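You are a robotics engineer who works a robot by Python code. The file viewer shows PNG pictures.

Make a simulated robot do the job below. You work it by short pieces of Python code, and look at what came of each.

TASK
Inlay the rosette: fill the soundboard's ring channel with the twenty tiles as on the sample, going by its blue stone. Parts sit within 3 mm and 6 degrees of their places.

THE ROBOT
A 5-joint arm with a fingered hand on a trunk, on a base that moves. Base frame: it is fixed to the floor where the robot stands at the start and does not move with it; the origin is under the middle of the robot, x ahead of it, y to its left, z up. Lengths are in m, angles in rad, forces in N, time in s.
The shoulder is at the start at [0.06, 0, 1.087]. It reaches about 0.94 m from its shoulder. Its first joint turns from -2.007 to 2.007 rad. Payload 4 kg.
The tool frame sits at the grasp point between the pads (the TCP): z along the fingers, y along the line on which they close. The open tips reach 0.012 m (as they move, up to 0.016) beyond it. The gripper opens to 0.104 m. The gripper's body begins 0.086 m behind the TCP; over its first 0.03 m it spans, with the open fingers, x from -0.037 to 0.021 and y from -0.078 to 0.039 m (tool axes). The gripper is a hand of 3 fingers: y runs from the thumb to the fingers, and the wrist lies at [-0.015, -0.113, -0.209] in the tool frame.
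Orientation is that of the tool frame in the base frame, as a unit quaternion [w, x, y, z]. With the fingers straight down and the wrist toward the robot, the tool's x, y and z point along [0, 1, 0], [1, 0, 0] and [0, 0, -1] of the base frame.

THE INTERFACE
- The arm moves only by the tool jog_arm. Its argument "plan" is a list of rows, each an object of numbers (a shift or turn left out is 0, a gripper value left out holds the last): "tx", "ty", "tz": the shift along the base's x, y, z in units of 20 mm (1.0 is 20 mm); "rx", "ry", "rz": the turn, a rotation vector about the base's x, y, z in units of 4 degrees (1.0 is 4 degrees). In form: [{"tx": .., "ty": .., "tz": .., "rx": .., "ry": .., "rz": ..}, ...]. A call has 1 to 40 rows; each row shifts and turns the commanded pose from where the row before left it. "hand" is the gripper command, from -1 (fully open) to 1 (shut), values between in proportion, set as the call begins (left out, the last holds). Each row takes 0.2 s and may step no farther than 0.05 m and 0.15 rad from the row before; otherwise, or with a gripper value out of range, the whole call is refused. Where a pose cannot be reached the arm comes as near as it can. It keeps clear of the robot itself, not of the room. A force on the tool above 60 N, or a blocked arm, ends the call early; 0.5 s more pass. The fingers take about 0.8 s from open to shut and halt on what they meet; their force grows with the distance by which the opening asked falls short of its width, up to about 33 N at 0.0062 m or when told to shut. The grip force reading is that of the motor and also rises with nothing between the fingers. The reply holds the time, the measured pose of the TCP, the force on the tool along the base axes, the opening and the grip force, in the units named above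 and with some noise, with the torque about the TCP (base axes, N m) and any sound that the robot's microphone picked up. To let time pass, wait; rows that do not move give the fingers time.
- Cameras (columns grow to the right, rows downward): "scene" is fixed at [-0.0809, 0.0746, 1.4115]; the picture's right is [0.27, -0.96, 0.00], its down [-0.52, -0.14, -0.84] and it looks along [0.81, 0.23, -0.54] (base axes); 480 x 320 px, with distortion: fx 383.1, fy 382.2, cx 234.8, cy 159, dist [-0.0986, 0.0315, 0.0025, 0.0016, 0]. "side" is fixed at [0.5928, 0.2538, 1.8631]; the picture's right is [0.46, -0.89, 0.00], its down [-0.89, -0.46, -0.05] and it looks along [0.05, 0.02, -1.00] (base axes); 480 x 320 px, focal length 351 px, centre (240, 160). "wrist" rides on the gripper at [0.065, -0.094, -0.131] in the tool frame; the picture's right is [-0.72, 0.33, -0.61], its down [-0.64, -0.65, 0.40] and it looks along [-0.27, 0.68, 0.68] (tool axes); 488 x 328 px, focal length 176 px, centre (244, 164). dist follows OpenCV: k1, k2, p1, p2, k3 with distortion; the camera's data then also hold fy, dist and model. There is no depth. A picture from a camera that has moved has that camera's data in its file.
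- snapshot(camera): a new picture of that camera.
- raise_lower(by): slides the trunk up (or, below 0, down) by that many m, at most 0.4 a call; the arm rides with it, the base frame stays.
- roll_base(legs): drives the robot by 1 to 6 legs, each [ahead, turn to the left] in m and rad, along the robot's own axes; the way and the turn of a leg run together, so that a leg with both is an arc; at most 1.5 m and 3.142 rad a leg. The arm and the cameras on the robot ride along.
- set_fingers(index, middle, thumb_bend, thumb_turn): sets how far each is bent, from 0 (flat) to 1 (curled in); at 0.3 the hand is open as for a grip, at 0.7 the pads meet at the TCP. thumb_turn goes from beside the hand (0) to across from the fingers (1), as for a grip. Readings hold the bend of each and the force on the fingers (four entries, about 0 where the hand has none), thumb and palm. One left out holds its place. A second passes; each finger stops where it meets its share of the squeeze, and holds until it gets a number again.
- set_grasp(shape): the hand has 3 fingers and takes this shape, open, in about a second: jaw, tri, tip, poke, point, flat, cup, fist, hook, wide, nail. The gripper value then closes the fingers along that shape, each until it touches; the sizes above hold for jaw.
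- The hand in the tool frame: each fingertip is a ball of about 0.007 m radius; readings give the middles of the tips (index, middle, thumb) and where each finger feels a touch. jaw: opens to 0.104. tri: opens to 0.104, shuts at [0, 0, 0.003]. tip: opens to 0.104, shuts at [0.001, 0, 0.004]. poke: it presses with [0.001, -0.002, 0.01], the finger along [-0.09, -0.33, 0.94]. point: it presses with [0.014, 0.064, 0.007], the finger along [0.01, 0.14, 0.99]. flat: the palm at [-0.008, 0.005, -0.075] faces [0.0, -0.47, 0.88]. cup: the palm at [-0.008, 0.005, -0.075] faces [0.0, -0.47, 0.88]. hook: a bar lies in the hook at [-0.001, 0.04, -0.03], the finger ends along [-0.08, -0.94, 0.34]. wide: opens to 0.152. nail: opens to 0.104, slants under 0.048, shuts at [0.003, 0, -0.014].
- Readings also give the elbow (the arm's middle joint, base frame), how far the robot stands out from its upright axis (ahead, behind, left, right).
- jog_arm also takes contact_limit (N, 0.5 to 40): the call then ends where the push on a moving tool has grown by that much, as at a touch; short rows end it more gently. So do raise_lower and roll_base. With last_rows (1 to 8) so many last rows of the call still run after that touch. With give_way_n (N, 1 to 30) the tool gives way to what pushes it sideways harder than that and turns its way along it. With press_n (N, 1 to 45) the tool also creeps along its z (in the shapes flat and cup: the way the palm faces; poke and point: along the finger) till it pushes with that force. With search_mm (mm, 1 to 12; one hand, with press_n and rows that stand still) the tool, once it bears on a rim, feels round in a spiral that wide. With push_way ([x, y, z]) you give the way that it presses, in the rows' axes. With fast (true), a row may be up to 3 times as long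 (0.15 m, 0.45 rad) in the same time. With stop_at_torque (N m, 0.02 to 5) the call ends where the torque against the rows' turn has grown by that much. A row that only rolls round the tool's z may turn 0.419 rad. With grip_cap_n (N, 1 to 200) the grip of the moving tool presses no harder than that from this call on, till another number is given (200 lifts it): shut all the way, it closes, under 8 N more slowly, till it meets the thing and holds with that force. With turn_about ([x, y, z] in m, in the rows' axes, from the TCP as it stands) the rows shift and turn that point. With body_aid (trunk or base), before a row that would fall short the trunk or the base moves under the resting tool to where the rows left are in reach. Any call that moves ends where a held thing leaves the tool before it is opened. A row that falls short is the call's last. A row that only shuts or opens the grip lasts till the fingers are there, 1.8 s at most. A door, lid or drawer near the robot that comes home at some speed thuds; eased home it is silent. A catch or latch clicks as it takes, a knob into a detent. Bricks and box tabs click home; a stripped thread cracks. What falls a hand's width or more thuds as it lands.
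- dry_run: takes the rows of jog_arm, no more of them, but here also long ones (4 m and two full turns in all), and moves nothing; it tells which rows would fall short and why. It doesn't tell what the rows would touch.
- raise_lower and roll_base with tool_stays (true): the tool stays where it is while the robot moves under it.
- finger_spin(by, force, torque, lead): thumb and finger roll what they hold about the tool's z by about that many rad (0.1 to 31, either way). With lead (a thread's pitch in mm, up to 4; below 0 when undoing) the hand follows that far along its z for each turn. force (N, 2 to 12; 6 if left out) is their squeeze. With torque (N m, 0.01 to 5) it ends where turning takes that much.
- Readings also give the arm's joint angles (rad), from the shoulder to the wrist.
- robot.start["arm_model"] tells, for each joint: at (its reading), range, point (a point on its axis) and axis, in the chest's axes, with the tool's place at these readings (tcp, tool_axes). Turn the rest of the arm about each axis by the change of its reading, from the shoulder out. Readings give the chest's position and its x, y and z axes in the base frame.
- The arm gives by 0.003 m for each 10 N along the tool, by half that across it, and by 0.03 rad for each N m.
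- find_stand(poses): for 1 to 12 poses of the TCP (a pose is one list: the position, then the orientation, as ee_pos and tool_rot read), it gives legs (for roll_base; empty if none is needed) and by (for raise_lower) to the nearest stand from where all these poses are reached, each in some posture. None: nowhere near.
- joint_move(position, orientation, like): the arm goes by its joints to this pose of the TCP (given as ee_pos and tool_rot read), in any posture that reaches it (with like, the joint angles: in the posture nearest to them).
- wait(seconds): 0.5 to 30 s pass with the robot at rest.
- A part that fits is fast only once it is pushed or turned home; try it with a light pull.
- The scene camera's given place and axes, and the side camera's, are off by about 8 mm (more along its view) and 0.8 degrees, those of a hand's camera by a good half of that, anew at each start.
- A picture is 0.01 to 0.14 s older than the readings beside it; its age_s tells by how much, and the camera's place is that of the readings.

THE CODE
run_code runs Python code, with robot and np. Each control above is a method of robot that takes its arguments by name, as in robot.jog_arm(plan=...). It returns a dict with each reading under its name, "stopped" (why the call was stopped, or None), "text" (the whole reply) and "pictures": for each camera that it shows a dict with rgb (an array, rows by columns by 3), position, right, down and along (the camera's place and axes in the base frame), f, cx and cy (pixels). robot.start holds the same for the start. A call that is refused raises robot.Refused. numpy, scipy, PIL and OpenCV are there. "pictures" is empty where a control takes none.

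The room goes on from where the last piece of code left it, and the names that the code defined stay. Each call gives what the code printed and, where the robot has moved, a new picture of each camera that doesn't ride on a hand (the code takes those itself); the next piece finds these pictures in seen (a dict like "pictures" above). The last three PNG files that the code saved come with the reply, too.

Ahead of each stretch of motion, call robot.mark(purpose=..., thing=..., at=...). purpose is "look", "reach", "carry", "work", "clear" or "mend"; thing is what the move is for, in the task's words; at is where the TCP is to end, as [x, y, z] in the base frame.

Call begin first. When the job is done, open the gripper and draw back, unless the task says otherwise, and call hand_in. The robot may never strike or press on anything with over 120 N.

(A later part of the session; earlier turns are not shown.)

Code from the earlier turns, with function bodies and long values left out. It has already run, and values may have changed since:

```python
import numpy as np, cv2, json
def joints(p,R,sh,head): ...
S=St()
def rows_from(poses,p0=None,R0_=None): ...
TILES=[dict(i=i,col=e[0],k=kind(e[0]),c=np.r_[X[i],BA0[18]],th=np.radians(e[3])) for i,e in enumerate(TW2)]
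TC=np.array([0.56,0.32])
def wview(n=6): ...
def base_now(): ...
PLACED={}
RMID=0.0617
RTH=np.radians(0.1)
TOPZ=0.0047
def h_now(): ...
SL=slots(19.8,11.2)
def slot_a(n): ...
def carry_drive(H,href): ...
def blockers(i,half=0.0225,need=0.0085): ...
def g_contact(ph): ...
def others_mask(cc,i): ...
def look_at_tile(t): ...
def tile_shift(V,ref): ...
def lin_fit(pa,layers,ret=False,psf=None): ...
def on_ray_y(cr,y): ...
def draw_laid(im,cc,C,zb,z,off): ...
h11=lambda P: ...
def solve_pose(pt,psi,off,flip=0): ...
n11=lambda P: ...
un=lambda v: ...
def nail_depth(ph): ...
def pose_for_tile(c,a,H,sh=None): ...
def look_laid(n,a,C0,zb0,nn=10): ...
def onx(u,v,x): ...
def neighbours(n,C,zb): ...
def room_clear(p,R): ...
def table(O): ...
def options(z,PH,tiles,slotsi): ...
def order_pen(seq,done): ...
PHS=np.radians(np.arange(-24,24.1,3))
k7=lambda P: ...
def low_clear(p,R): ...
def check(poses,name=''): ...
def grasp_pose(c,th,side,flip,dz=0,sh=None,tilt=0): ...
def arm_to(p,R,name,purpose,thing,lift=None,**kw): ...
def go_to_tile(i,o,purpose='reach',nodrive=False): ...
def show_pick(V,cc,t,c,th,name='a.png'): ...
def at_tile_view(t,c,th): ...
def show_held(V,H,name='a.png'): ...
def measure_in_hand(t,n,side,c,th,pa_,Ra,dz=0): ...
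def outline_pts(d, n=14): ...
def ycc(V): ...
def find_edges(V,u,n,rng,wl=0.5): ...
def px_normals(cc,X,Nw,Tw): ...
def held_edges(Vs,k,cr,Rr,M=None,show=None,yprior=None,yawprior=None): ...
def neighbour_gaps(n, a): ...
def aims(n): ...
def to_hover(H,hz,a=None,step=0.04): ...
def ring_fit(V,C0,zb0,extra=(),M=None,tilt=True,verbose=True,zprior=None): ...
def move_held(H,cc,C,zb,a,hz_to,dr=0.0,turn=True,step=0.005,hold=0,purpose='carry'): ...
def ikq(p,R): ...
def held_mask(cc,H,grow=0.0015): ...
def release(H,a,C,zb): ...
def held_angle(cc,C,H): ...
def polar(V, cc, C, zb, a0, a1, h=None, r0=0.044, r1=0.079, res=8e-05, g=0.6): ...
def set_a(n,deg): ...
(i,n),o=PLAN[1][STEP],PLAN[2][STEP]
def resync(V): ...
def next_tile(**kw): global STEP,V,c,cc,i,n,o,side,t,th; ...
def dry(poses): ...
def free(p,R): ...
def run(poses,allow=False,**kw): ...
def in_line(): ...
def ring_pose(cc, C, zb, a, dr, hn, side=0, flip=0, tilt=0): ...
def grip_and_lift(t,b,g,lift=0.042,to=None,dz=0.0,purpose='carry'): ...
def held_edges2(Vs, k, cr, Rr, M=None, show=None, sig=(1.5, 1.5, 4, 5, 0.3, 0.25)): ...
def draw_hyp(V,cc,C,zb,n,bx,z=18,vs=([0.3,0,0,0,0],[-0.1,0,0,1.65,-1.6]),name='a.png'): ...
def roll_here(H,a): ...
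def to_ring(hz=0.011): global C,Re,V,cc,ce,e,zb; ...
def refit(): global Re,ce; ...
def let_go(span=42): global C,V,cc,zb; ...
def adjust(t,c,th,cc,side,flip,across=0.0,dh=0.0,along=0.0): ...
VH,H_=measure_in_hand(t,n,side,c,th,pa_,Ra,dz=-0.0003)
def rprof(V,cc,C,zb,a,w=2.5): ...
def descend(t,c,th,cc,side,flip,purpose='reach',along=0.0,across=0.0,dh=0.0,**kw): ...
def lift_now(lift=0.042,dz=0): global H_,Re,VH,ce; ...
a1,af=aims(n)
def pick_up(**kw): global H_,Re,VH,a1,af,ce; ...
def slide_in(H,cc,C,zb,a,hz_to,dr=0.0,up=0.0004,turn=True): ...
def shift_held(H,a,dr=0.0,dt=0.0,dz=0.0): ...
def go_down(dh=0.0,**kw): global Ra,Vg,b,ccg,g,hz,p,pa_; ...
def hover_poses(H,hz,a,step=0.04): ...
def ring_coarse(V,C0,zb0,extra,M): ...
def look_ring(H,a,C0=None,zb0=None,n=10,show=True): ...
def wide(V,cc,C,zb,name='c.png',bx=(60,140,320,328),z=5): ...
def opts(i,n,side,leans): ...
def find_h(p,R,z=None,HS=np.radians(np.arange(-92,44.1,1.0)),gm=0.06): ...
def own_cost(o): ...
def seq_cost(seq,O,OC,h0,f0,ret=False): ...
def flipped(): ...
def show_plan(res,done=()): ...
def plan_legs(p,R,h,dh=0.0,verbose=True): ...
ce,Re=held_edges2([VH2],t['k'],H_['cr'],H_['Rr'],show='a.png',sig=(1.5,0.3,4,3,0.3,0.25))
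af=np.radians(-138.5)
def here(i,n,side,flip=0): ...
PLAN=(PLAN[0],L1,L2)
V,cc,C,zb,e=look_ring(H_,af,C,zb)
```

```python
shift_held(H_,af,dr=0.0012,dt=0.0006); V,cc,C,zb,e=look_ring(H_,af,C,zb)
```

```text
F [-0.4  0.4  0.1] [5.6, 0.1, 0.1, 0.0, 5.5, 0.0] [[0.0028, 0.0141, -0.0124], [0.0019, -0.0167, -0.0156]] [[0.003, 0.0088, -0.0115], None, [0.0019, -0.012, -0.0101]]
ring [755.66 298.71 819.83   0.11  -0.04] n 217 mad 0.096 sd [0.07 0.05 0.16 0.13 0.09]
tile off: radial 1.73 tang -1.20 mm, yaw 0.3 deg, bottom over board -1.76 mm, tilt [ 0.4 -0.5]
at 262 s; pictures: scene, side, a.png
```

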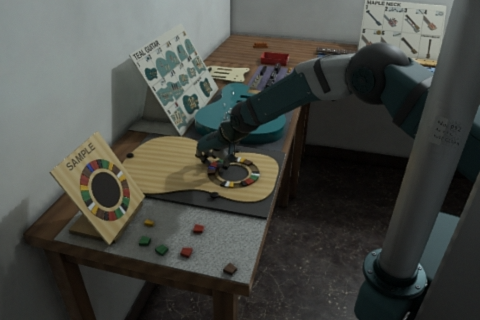

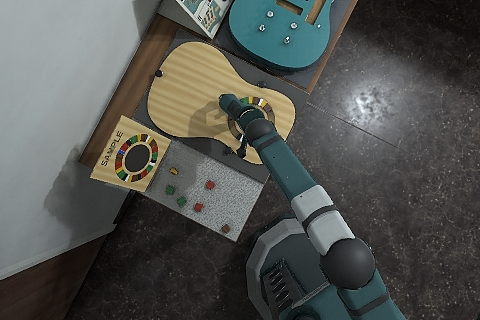

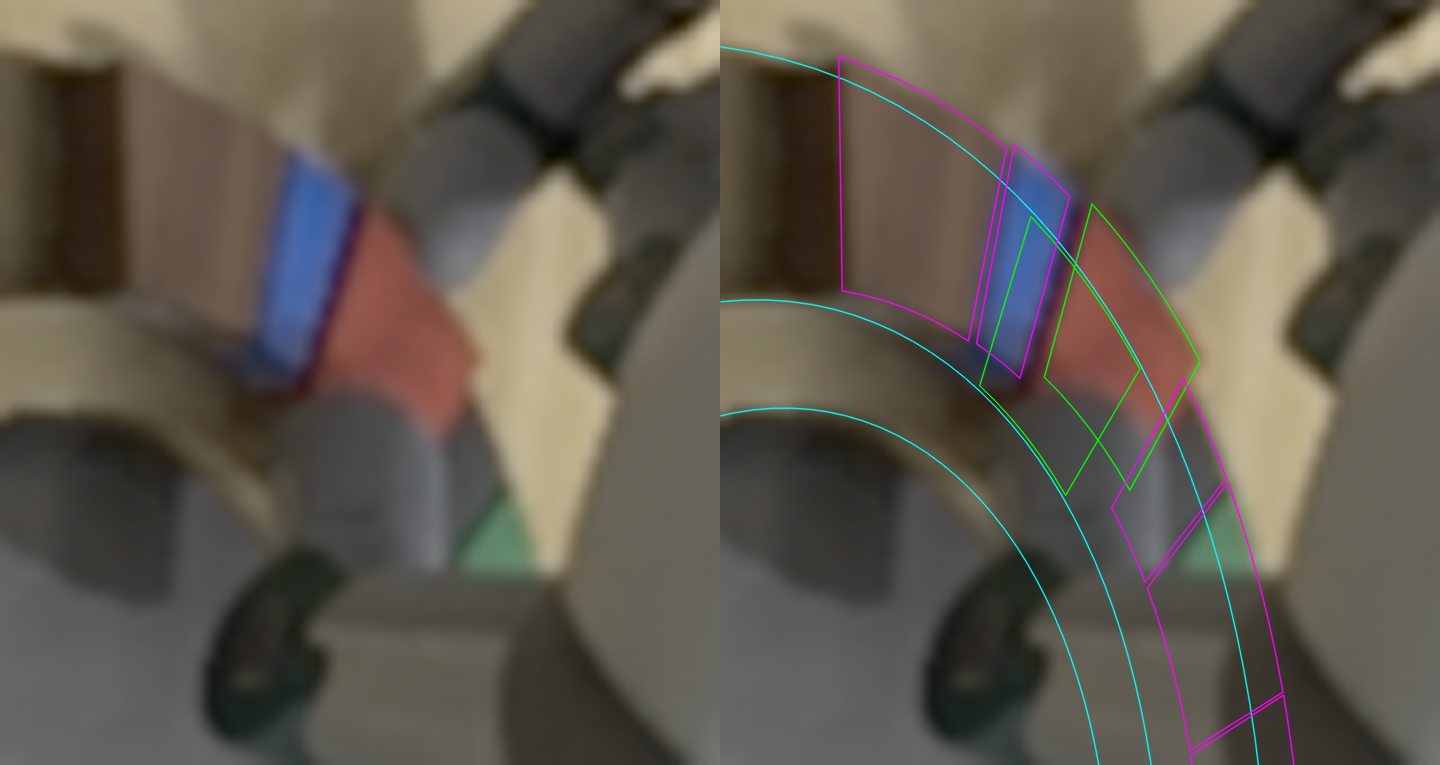

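```python
let_go()
```

```text
opened [-1.1 -0.4  0.3] [0.0, 0.0, 0.1, 0.0, 0.0, 0.0]
ring [755.73 298.75 819.97  -0.05   0.02] n 221 mad 0.1 sd [0.07 0.05 0.13 0.11 0.08]
laid at 74.2 (nominal 76.1)
at 263 s; pictures: scene, side, a.png, b.png
```

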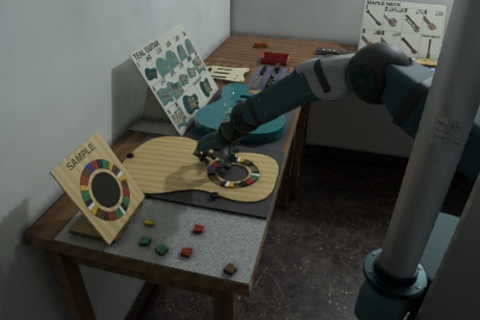

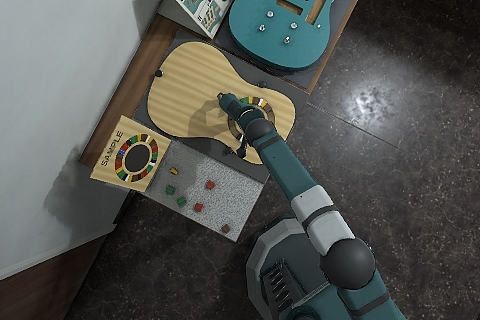

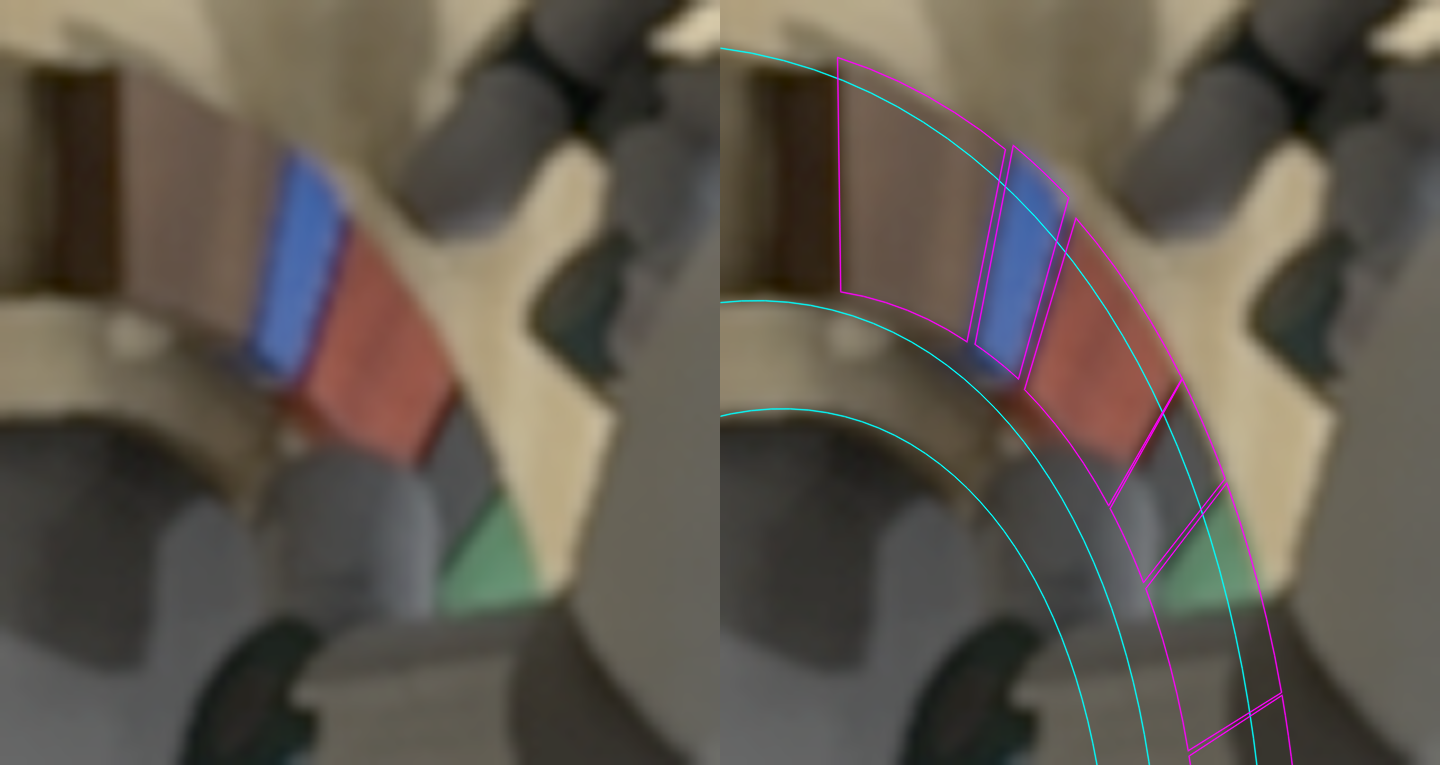

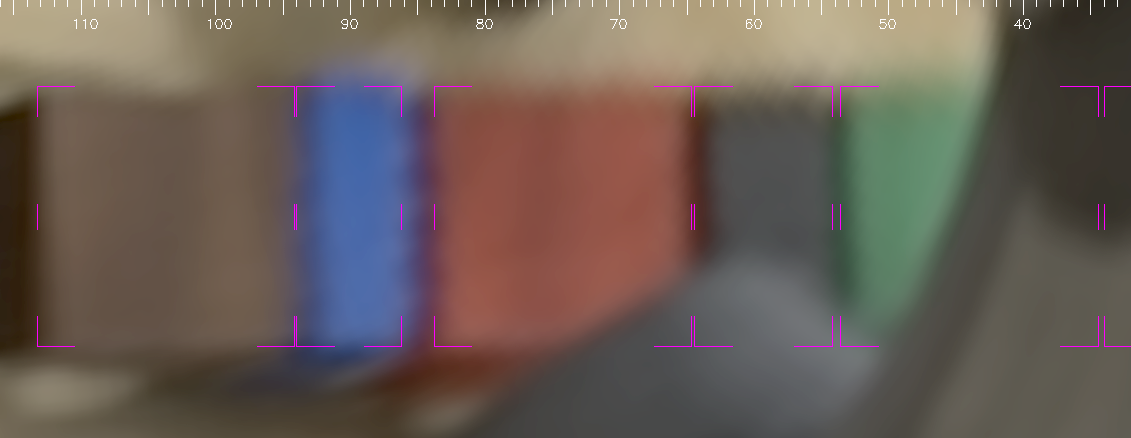

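```python
set_a(0,74.8)
for k in range(20): print(k,SL[k]['col'] if 'col' in SL[k] else '',SL[k]['k'],'%.1f'%np.degrees(slot_a(k)), ('%.1f  off %.1f mm'%(np.degrees(PLACED[k]['a']),(PLACED[k]['a']-slot_a(k))*RMID*1e3)) if k in PLACED else '')
print(np.degrees(RTH), np.degrees(h_now()), base_now(), np.linalg.norm(base_now()[:2]-TC))
here(10,18,0)
PHS
```

```text
0 R W 76.1 74.8  off -1.4 mm
1 K N 60.6 59.3  off -1.4 mm
2 G W 45.1 44.0  off -1.2 mm
3 Y N 29.6 28.9  off -0.8 mm
4 B W 14.1 13.9  off -0.2 mm
5 Y N -9.6 -9.9  off -0.3 mm
6 B W -25.1 -25.9  off -0.9 mm
7 R W -44.9 
8 G W -64.7 
9 K N -80.2 -80.6  off -0.4 mm
10 G W -103.9 -103.4  off 0.5 mm
11 R W -123.7 -122.7  off 1.1 mm
12 K N -139.2 -138.0  off 1.3 mm
13 B W -154.7 
14 Y N -170.2 -170.9  off -0.8 mm
15 K N -189.6 -189.3  off 0.3 mm
16 G W -205.1 
17 Y N -220.6 
18 R W -236.1 
19 B W -255.9 -256.3  off -0.4 mm
0.1 -24.586933617138605 [ 0.3061 -0.2349 -0.4853] 0.6102288259333543
tile 10 lean -16.8 margin 0.02 room 0.116 low 0.015
Traceback (most recent call last):
  File "code213", line 4, in <module>
    here(10,18,0)
    ~~~~^^^^^^^^^
  File "code196", line 4, in here
    H=dict(cr=R.T@(t['c']-p),Rr=R.T@Rz(t['th'])); roll_here(H,slot_a(n)); return ph
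                                                  ~~~~~~~~~^^^^^^^^^^^^^
  File "code136", line 2, in roll_here
    c_=np.r_[CR+RMID*np.array([np.cos(a),np.sin(a)]),ZB+0.004]; p_,R_,b_,g_,e_=pose_for_tile(c_,a,H); q=joints(p_,R_,S.sh,S.head)
                                                                               ~~~~~~~~~~~~~^^^^^^^^
  File "code64", line 8, in pose_for_tile
    e=brentq(lambda e:plane_err(*P(e),sh),-.5,.5); p,R=P(e); b,g,_=bg_from(p,R,sh)
ValueError: f(a) and f(b) must have different signs
at 263 s; pictures: none, as the robot has not moved
```

```python
t_=TILES[10]
for dxy in ([0,0],[0.004,0],[-0.004,0],[0,0.004],[0,-0.004],[-0.008,-0.004]):
    out=[]
    for dz in (0.03,0.0,0.045):
        p_,R_,b_,g_,ph_=grasp_pose(t_['c']+np.r_[dxy,0],t_['th'],0,0,dz=dz); q=joints(p_,R_,S.sh,S.head); out.append((p_,R_))
    print(dxy,q.round(3), robot.dry_run(plan=rows_from([(S.cp+[0,0,.04],S.cR)]+out))['text'][:200])
opts(10,18,0,(-16.8,))
```

```text
[0, 0] [-1.773  0.706  1.825 -0.09  -0.465] every row is in reach
fingertips at the last pose, as now bent (base frame): [[0.524, 0.338, 0.859], [0.527, 0.312, 0.895], [0.528, 0.293, 0.86]]
[0.004, 0] [-1.767  0.708  1.822 -0.091 -0.473] every row is in reach
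fingertips at the last pose, as now bent (base frame): [[0.528, 0.338, 0.859], [0.53, 0.312, 0.895], [0.532, 0.293, 0.86]]
[-0.004, 0] [-1.778  0.704  1.828 -0.089 -0.457] every row is in reach
fingertips at the last pose, as now bent (base frame): [[0.52, 0.338, 0.859], [0.523, 0.312, 0.895], [0.524, 0.293, 0.86]]
[0, 0.004] [-1.774  0.714  1.809 -0.081 -0.463] every row is in reach
fingertips at the last pose, as now bent (base frame): [[0.524, 0.342, 0.859], [0.527, 0.316, 0.895], [0.528, 0.297, 0.86]]
[0, -0.004] [-1.771  0.699  1.841 -0.099 -0.467] every row is in reach
fingertips at the last pose, as now bent (base frame): [[0.524, 0.334, 0.859], [0.527, 0.308, 0.895], [0.528, 0.289, 0.86]]
[-0.008, -0.004] [-1.783  0.695  1.846 -0.097 -0.452] every row is in reach
fingertips at the last pose, as now bent (base frame): [[0.516, 0.334, 0.859], [0.519, 0.308, 0.895], [0.52, 0.289, 0.86]]
-16.8 [(-25.5, 0, 1)] room 0.116 low 0.015 -> [(24.0, 0, 0)] room 0.101 low 0.025
at 263 s; pictures: scene, side
```

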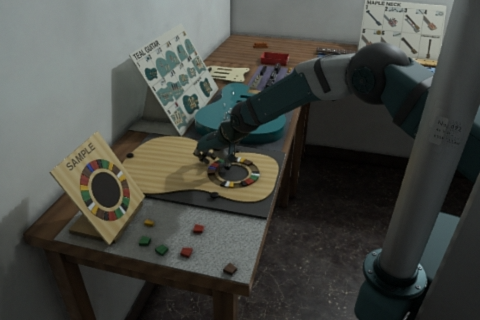

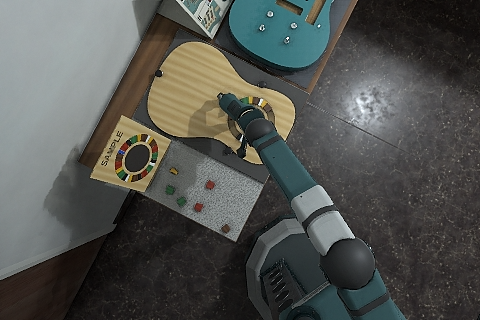

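```python
for dx in (-0.012,-0.02,-0.03,-0.045,-0.06):
    out=[]
    for dz in (0.03,0.0):
        p_,R_,b_,g_,ph_=grasp_pose(t_['c']+np.r_[dx,0,0],t_['th'],0,0,dz=dz); q=joints(p_,R_,S.sh,S.head); out.append((p_,R_))
    print(dx,q.round(3), robot.dry_run(plan=rows_from([(S.cp+[0,0,.04],S.cR)]+out))['text'][:160].replace('\n',' | '))
```

```text
-0.012 [-1.79   0.804  1.813 -0.17  -0.442] every row is in reach | fingertips at the last pose, as now bent (base frame): [[0.512, 0.338, 0.814], [0.515, 0.312, 0.85], [0.516, 0.293, 0.815]]
-0.02 [-1.802  0.801  1.818 -0.168 -0.426] every row is in reach | fingertips at the last pose, as now bent (base frame): [[0.504, 0.338, 0.814], [0.508, 0.312, 0.85], [0.508, 0.293, 0.815]]
-0.03 [-1.818  0.797  1.825 -0.167 -0.406] every row is in reach | fingertips at the last pose, as now bent (base frame): [[0.494, 0.338, 0.814], [0.498, 0.312, 0.85], [0.498, 0.293, 0.815]]
-0.045 [-1.84   0.791  1.834 -0.165 -0.377] would fall short: row 2, 3 (row 2: the arm would meet the robot's body; short by 0.018 m and 0.017 rad; another posture of the arm reaches the last pose; with b
-0.06 [-1.864  0.787  1.842 -0.162 -0.347] would fall short: row 2, 3 (row 2: the arm would meet the robot's body; short by 0.035 m and 0.035 rad; the last pose is in reach with the trunk moved by 0.05 m
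at 263 s; pictures: scene, side
```

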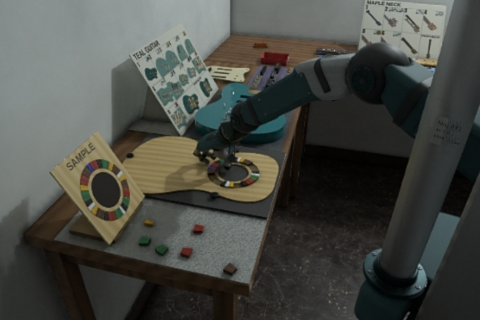

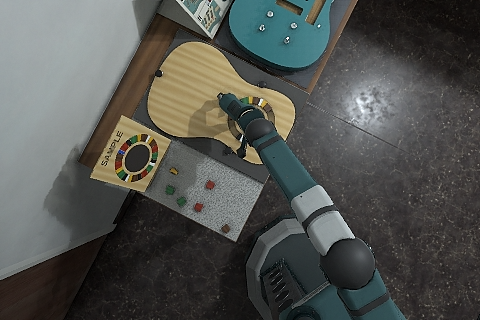

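```python
PLAN[2][2]=np.r_[h_now(),np.radians(24),np.radians(-16.8),0,0,0,0,0]
next_tile(nodrive=True)
```

```text
tile 10 R slot 18 [-25.  24. -17.] [0. 0. 0. 0. 0.] h now -24.6
lean -16.8, no drive
reach rows 8 room 0.108 low 0.045 joint margin 0.02
mat: shift [ 1.68 -1.44 -0.32] turn [-0.06  0.12 -0.04] ncc 0.69 n 23978
tile moved [-0.1  0.1  0. ] 1.2 arm off [ 3.1 -1.2  1.9]
h -24.6
at 265 s; pictures: scene, side, a.png
```

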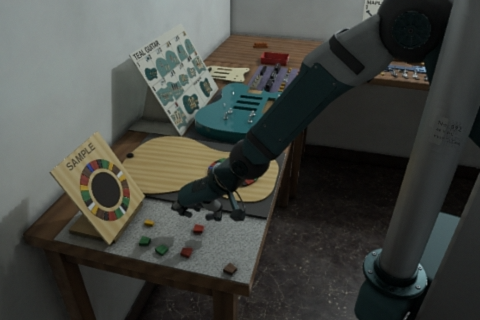

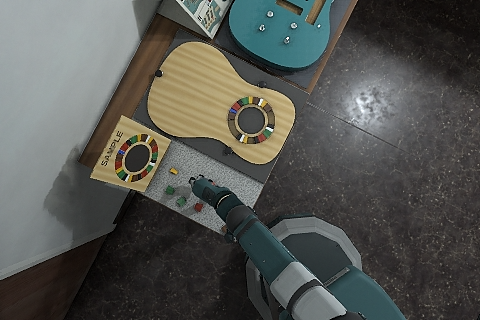

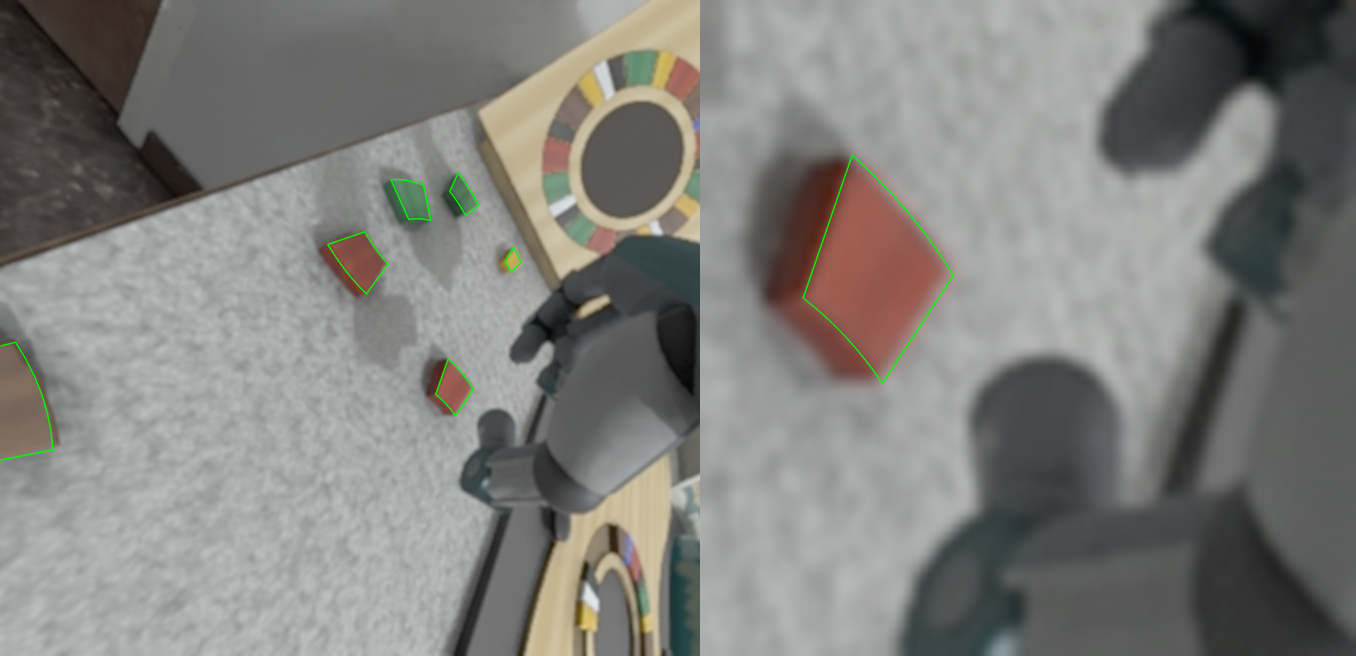

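```python
go_down()
```

```text
down rows 4 room 0.114 low 0.015 joint margin 0.01
at tile: lean -17.4 F [-0.8  0.1 -0.6] [0.0, 0.1, 0.0, 0.0, 0.1, 0.1] None
mat: shift [-0.04 -1.68 -0.53] turn [ 0.01  0.16 -0.06] ncc 0.57 n 20060
tile from pinch: along 1.3 across 0.6 mm, yaw 0.2; nails over mat 3.82 mm
at 266 s; pictures: scene, side, a.png
```

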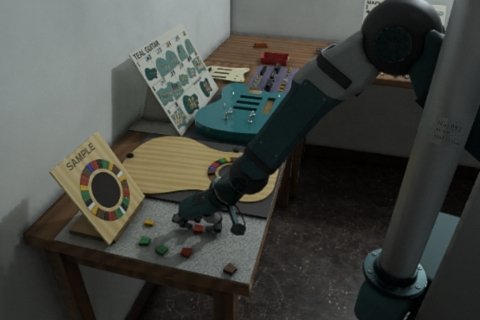

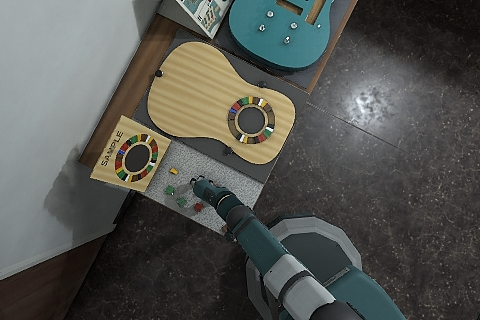

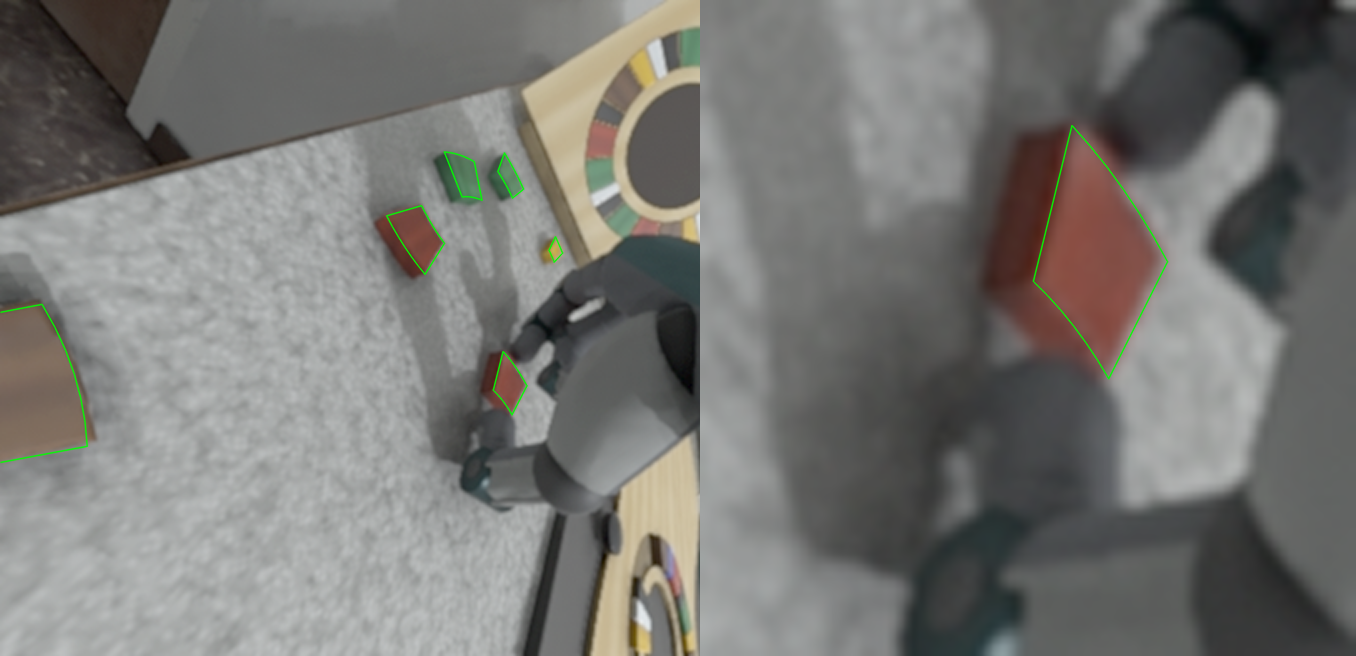

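```python
pick_up()
```

```text
gripped: spacing 31.6 [4.8, 0.1, 0.0, 0.0, 5.3, 0.1] [[0.0029, 0.0145, -0.0126], [0.0023, -0.0171, -0.0154]] [[0.0012, 0.01, -0.01], None, [-0.0004, -0.0114, -0.0088]] [ 0.  -0.2  1. ]
lift rows 5 room 0.115 low 0.022 joint margin 0.01
lifted: spacing 31.7 [5.3, 0.0, 0.1, 0.1, 5.3, 0.0] [[0.0029, 0.0145, -0.0126], [0.0038, -0.0172, -0.0141]] [[-0.0004, 0.0092, -0.0084], None, [0.0002, -0.0114, -0.0074]]
in hand: before [ 0.4  4.3 -8.4] fit [ 1.21  2.04 -8.67] yaw change -1.2 sd [0.07 0.04 0.06] yaw to pinch -1.0
edges2: n 27 c [ 1.05  1.96 -8.64] yaw -0.1 roll -4.5 grow -0.16 px sd [0.47 0.4  1.21 2.04 0.38 0.16] rms 0.13
aims [-235.3 -236.7] [None, np.float64(0.5499999999999845)]
not from here
at 269 s; pictures: scene, side, b.png, a.png
```

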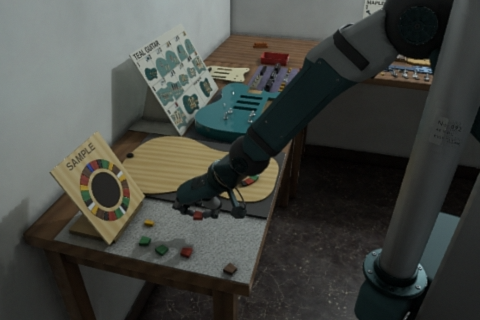

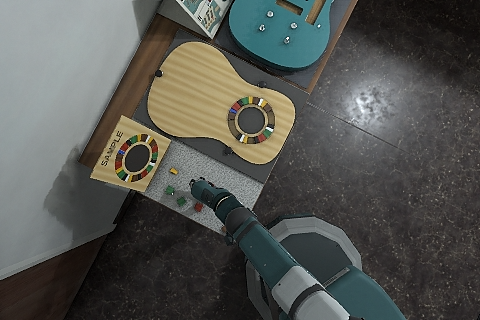

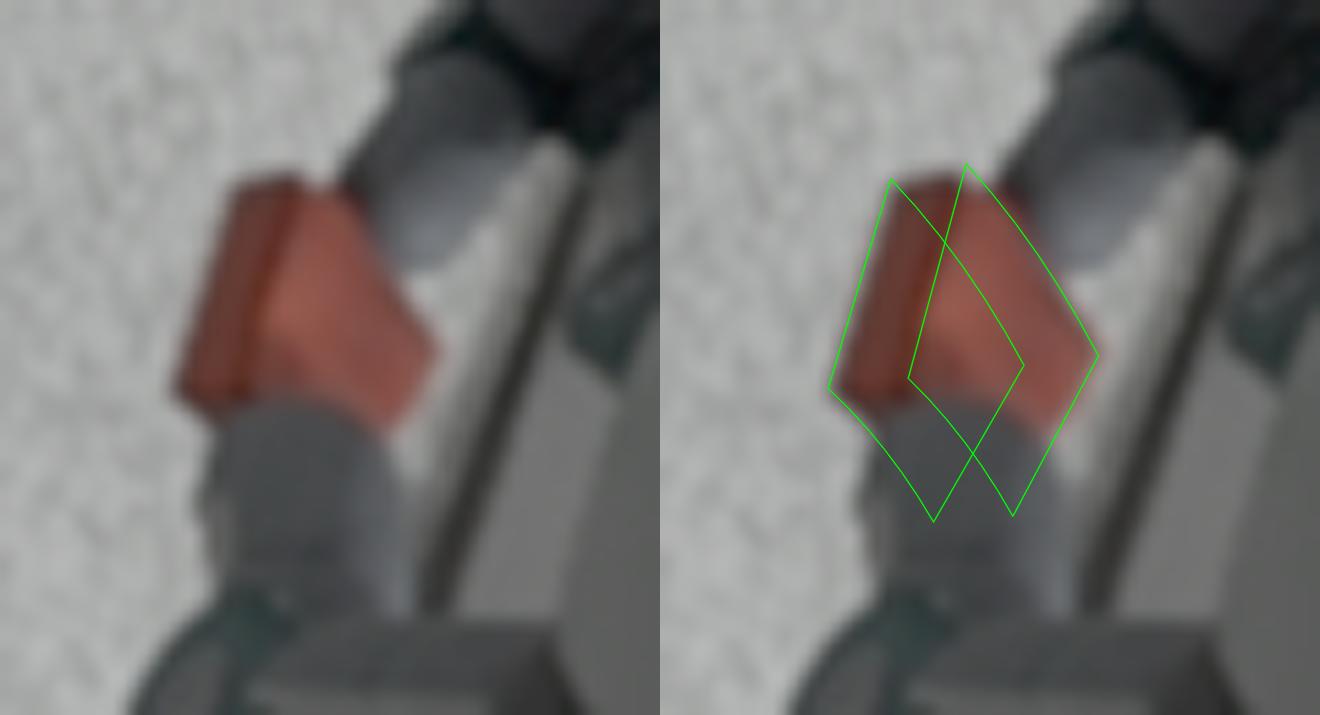

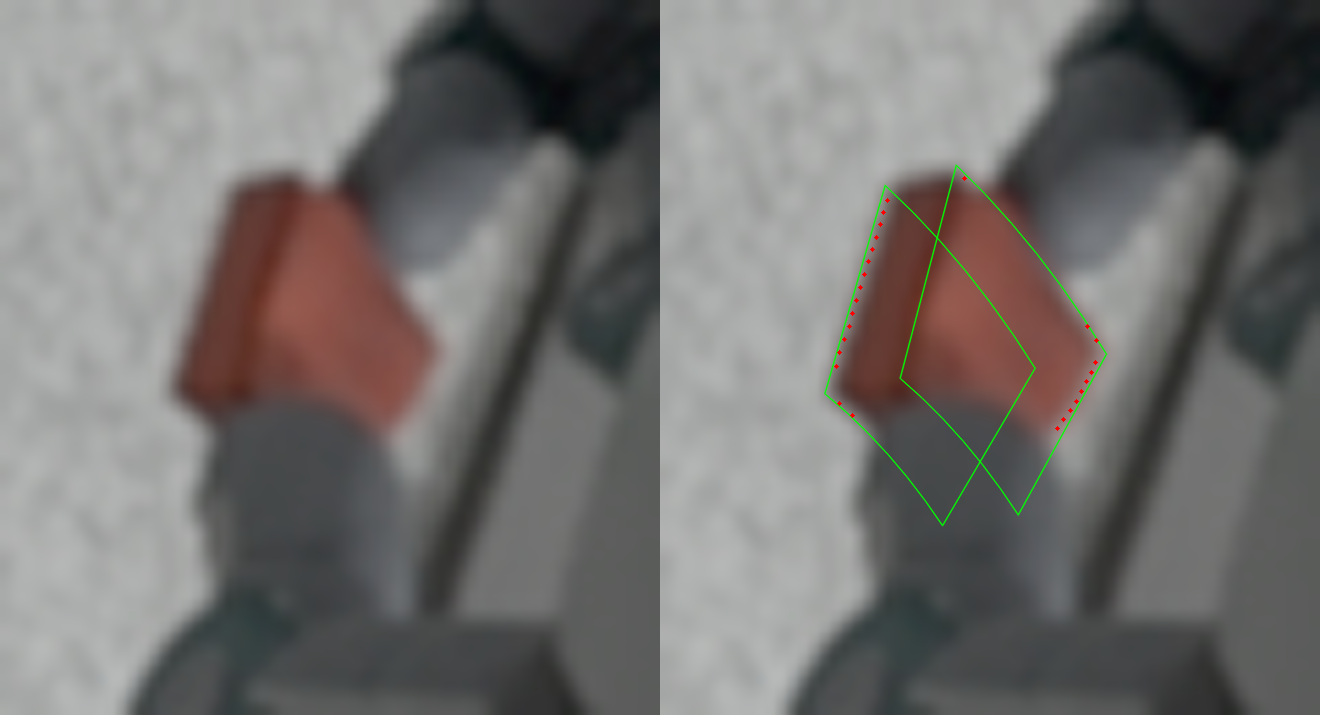

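```python
H_['cr']=(H_['cr']+ce)/2; resync(VH); carry_drive(H_,np.degrees(o[1])); VH2=wview(6); resync(VH2); to_ring(0.013)
```

```text
legs [[0.521, 1.08]] end [ 0.8017 -0.2079] 34.1 radius 0.581 clear 0.130 margin 0.50 cost 0.9
h 24.9322116758064 hand clearance 0.13354942683639373
drove: off by mm [-5.2 -0. ] deg 0.08 stopped None
[4.8, 0.0, 0.0, 0.1, 4.8, 0.0] [[0.0029, 0.0145, -0.0126], [-0.0093, -0.0027, -0.0573], [0.0032, -0.0172, -0.0148]]
tile roll -1.1 deg
carry rows 10 room 0.106 low 0.040 joint margin 0.04
[4.8, 0.1, 0.1, 0.0, 4.8, 0.1] [[0.0029, 0.0145, -0.0126], [0.0032, -0.0172, -0.0148]] [[0.0007, 0.0101, -0.009], None, [-0.0001, -0.0108, -0.0075]]
ring [753.92 300.86 818.32   0.02   0.01] n 228 mad 0.071 sd [0.04 0.04 0.08 0.09 0.06]
tile off: radial -3.10 tang -0.52 mm, yaw -0.3 deg, bottom over board 11.82 mm, tilt [ 0.3 -0.9]
edges2: n 27 c [ 1.27  2.13 -8.71] yaw 0.2 roll -4.8 grow -0.02 px sd [0.49 0.41 1.46 2.21 0.38 0.18] rms 0.14
at 276 s; pictures: scene, side, a.png, b.png
```

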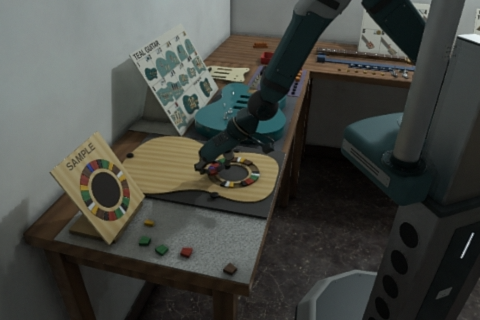

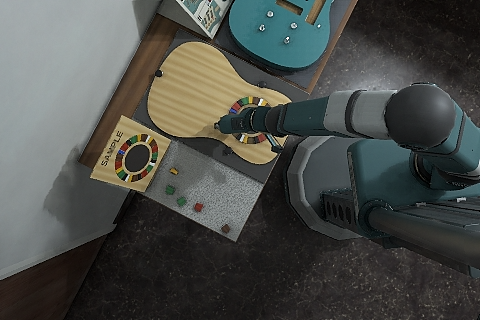

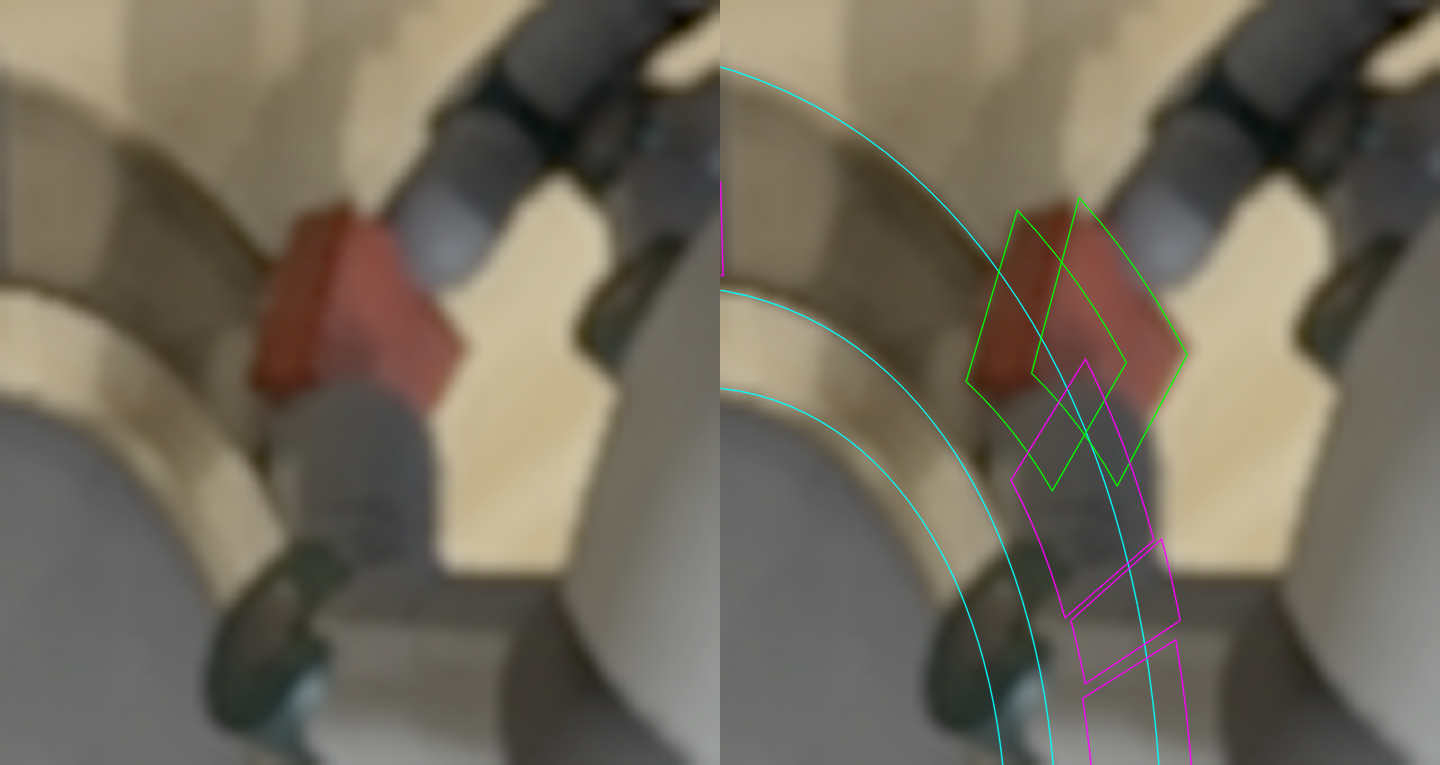

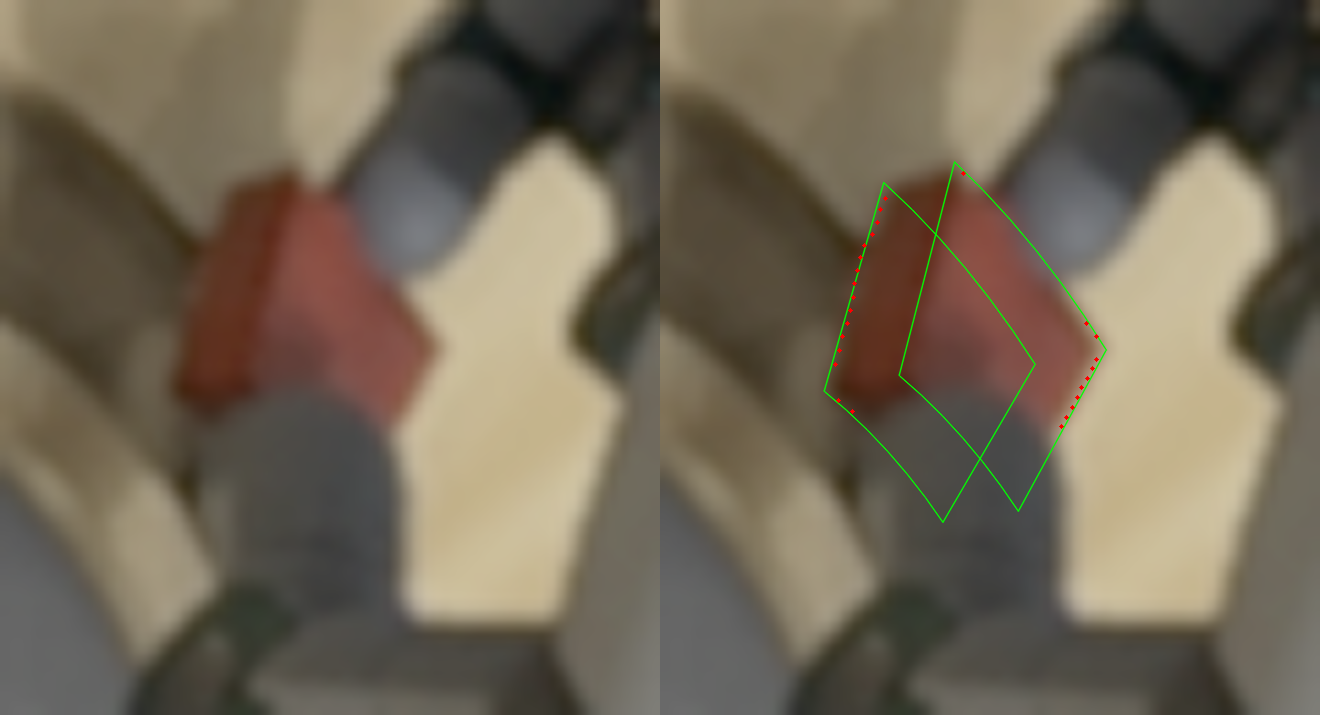

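```python
H_['cr']=(H_['cr']+ce)/2
move_held(H_,cc,C,zb,a1,0.0022); V,cc,C,zb,e=look_ring(H_,af,C,zb); refit()
```

```text
tile off: radial -3.04 tang -0.45 mm, yaw -0.3 deg, bottom over board 11.83 mm, tilt [ 0.3 -0.9]
moved 4 rows; F [-0.4 -0.9 -0.6] [4.9, 0.0, 0.0, 0.0, 5.2, 0.0] [[0.0029, 0.0145, -0.0126], [0.0032, -0.0172, -0.0148]] [[0.0005, 0.0098, -0.0096], None, [0.0004, -0.011, -0.0083]]
ring [754.48 300.79 819.17  -0.04   0.1 ] n 202 mad 0.055 sd [0.04 0.08 0.09 0.1  0.06]
tile off: radial -0.00 tang 0.15 mm, yaw 1.1 deg, bottom over board 1.34 mm, tilt [ 0.2 -0.9]
edges2: n 26 c [ 1.08  1.92 -8.69] yaw 1.7 roll -2.4 grow 0.27 px sd [0.61 0.47 2.63 2.97 0.38 0.33] rms 0.21
at 277 s; pictures: scene, side, a.png, b.png
```

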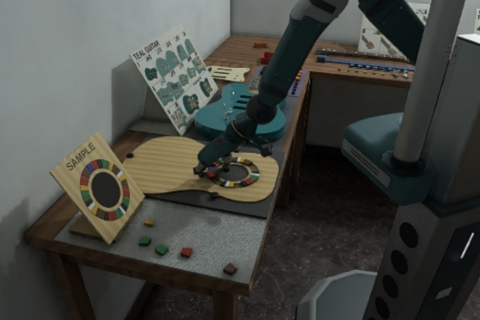

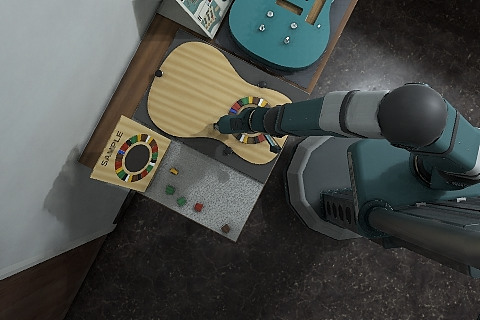

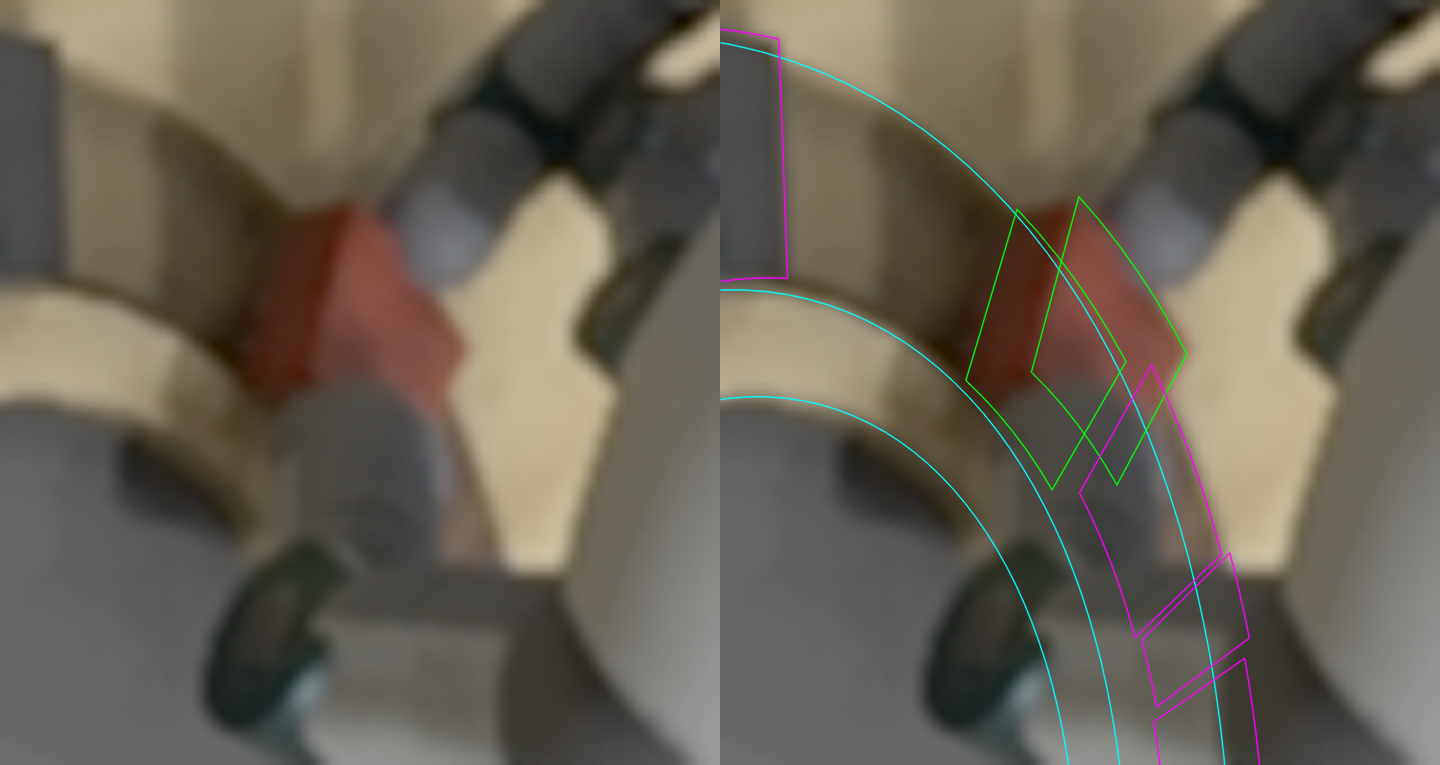

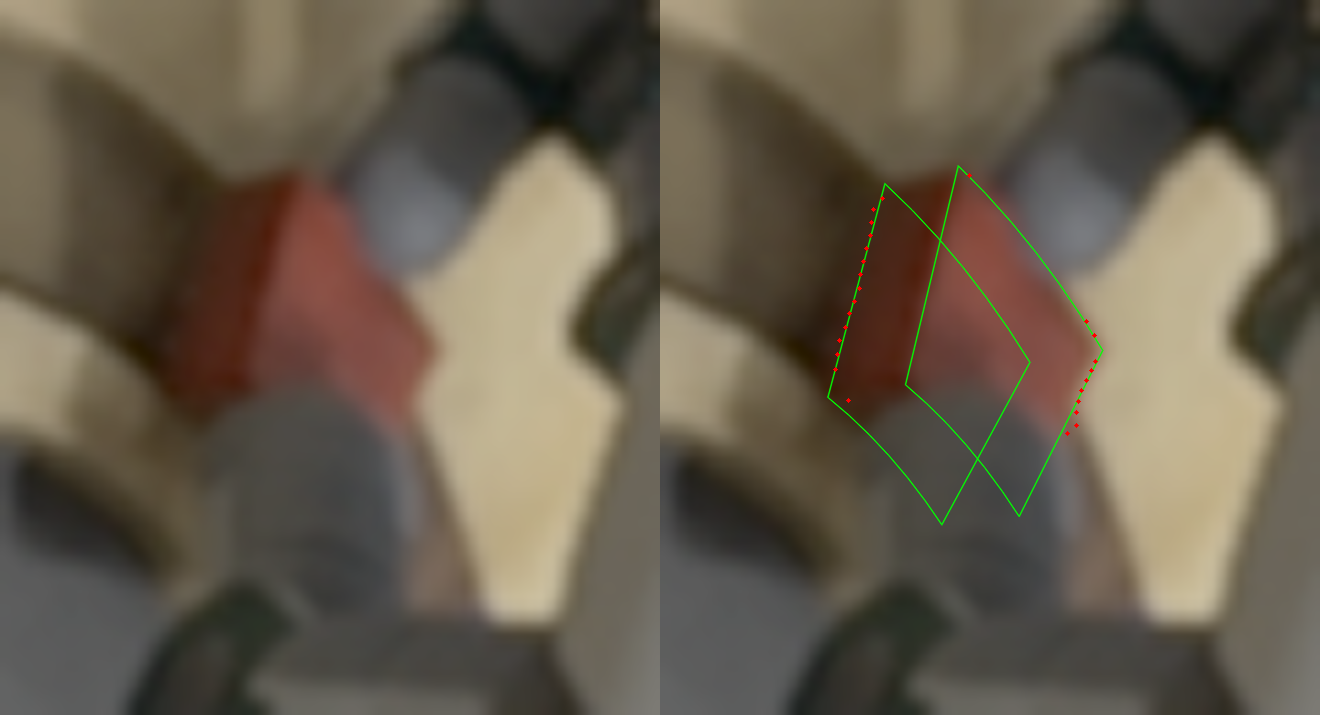

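```python
move_held(H_,cc,C,zb,af,-0.002); V,cc,C,zb,e=look_ring(H_,af,C,zb)
```

```text
tile off: radial -0.00 tang 0.15 mm, yaw 1.1 deg, bottom over board 1.34 mm, tilt [ 0.2 -0.9]
moved 1 rows; F [ 1.2 -1.3  2. ] [7.3, 0.1, 0.0, 0.0, 5.7, 0.0] [[0.0029, 0.0145, -0.0126], [0.0032, -0.0172, -0.0148]] [[0.0022, 0.0095, -0.0085], None, [0.0002, -0.0104, -0.0084]]
ring [753.54 299.66 817.85  -0.03  -0.  ] n 182 mad 0.091 sd [0.04 0.09 0.1  0.11 0.06]
tile off: radial -0.35 tang 0.68 mm, yaw 0.0 deg, bottom over board -1.83 mm, tilt [ 0.6 -0.1]
at 277 s; pictures: scene, side, a.png
```

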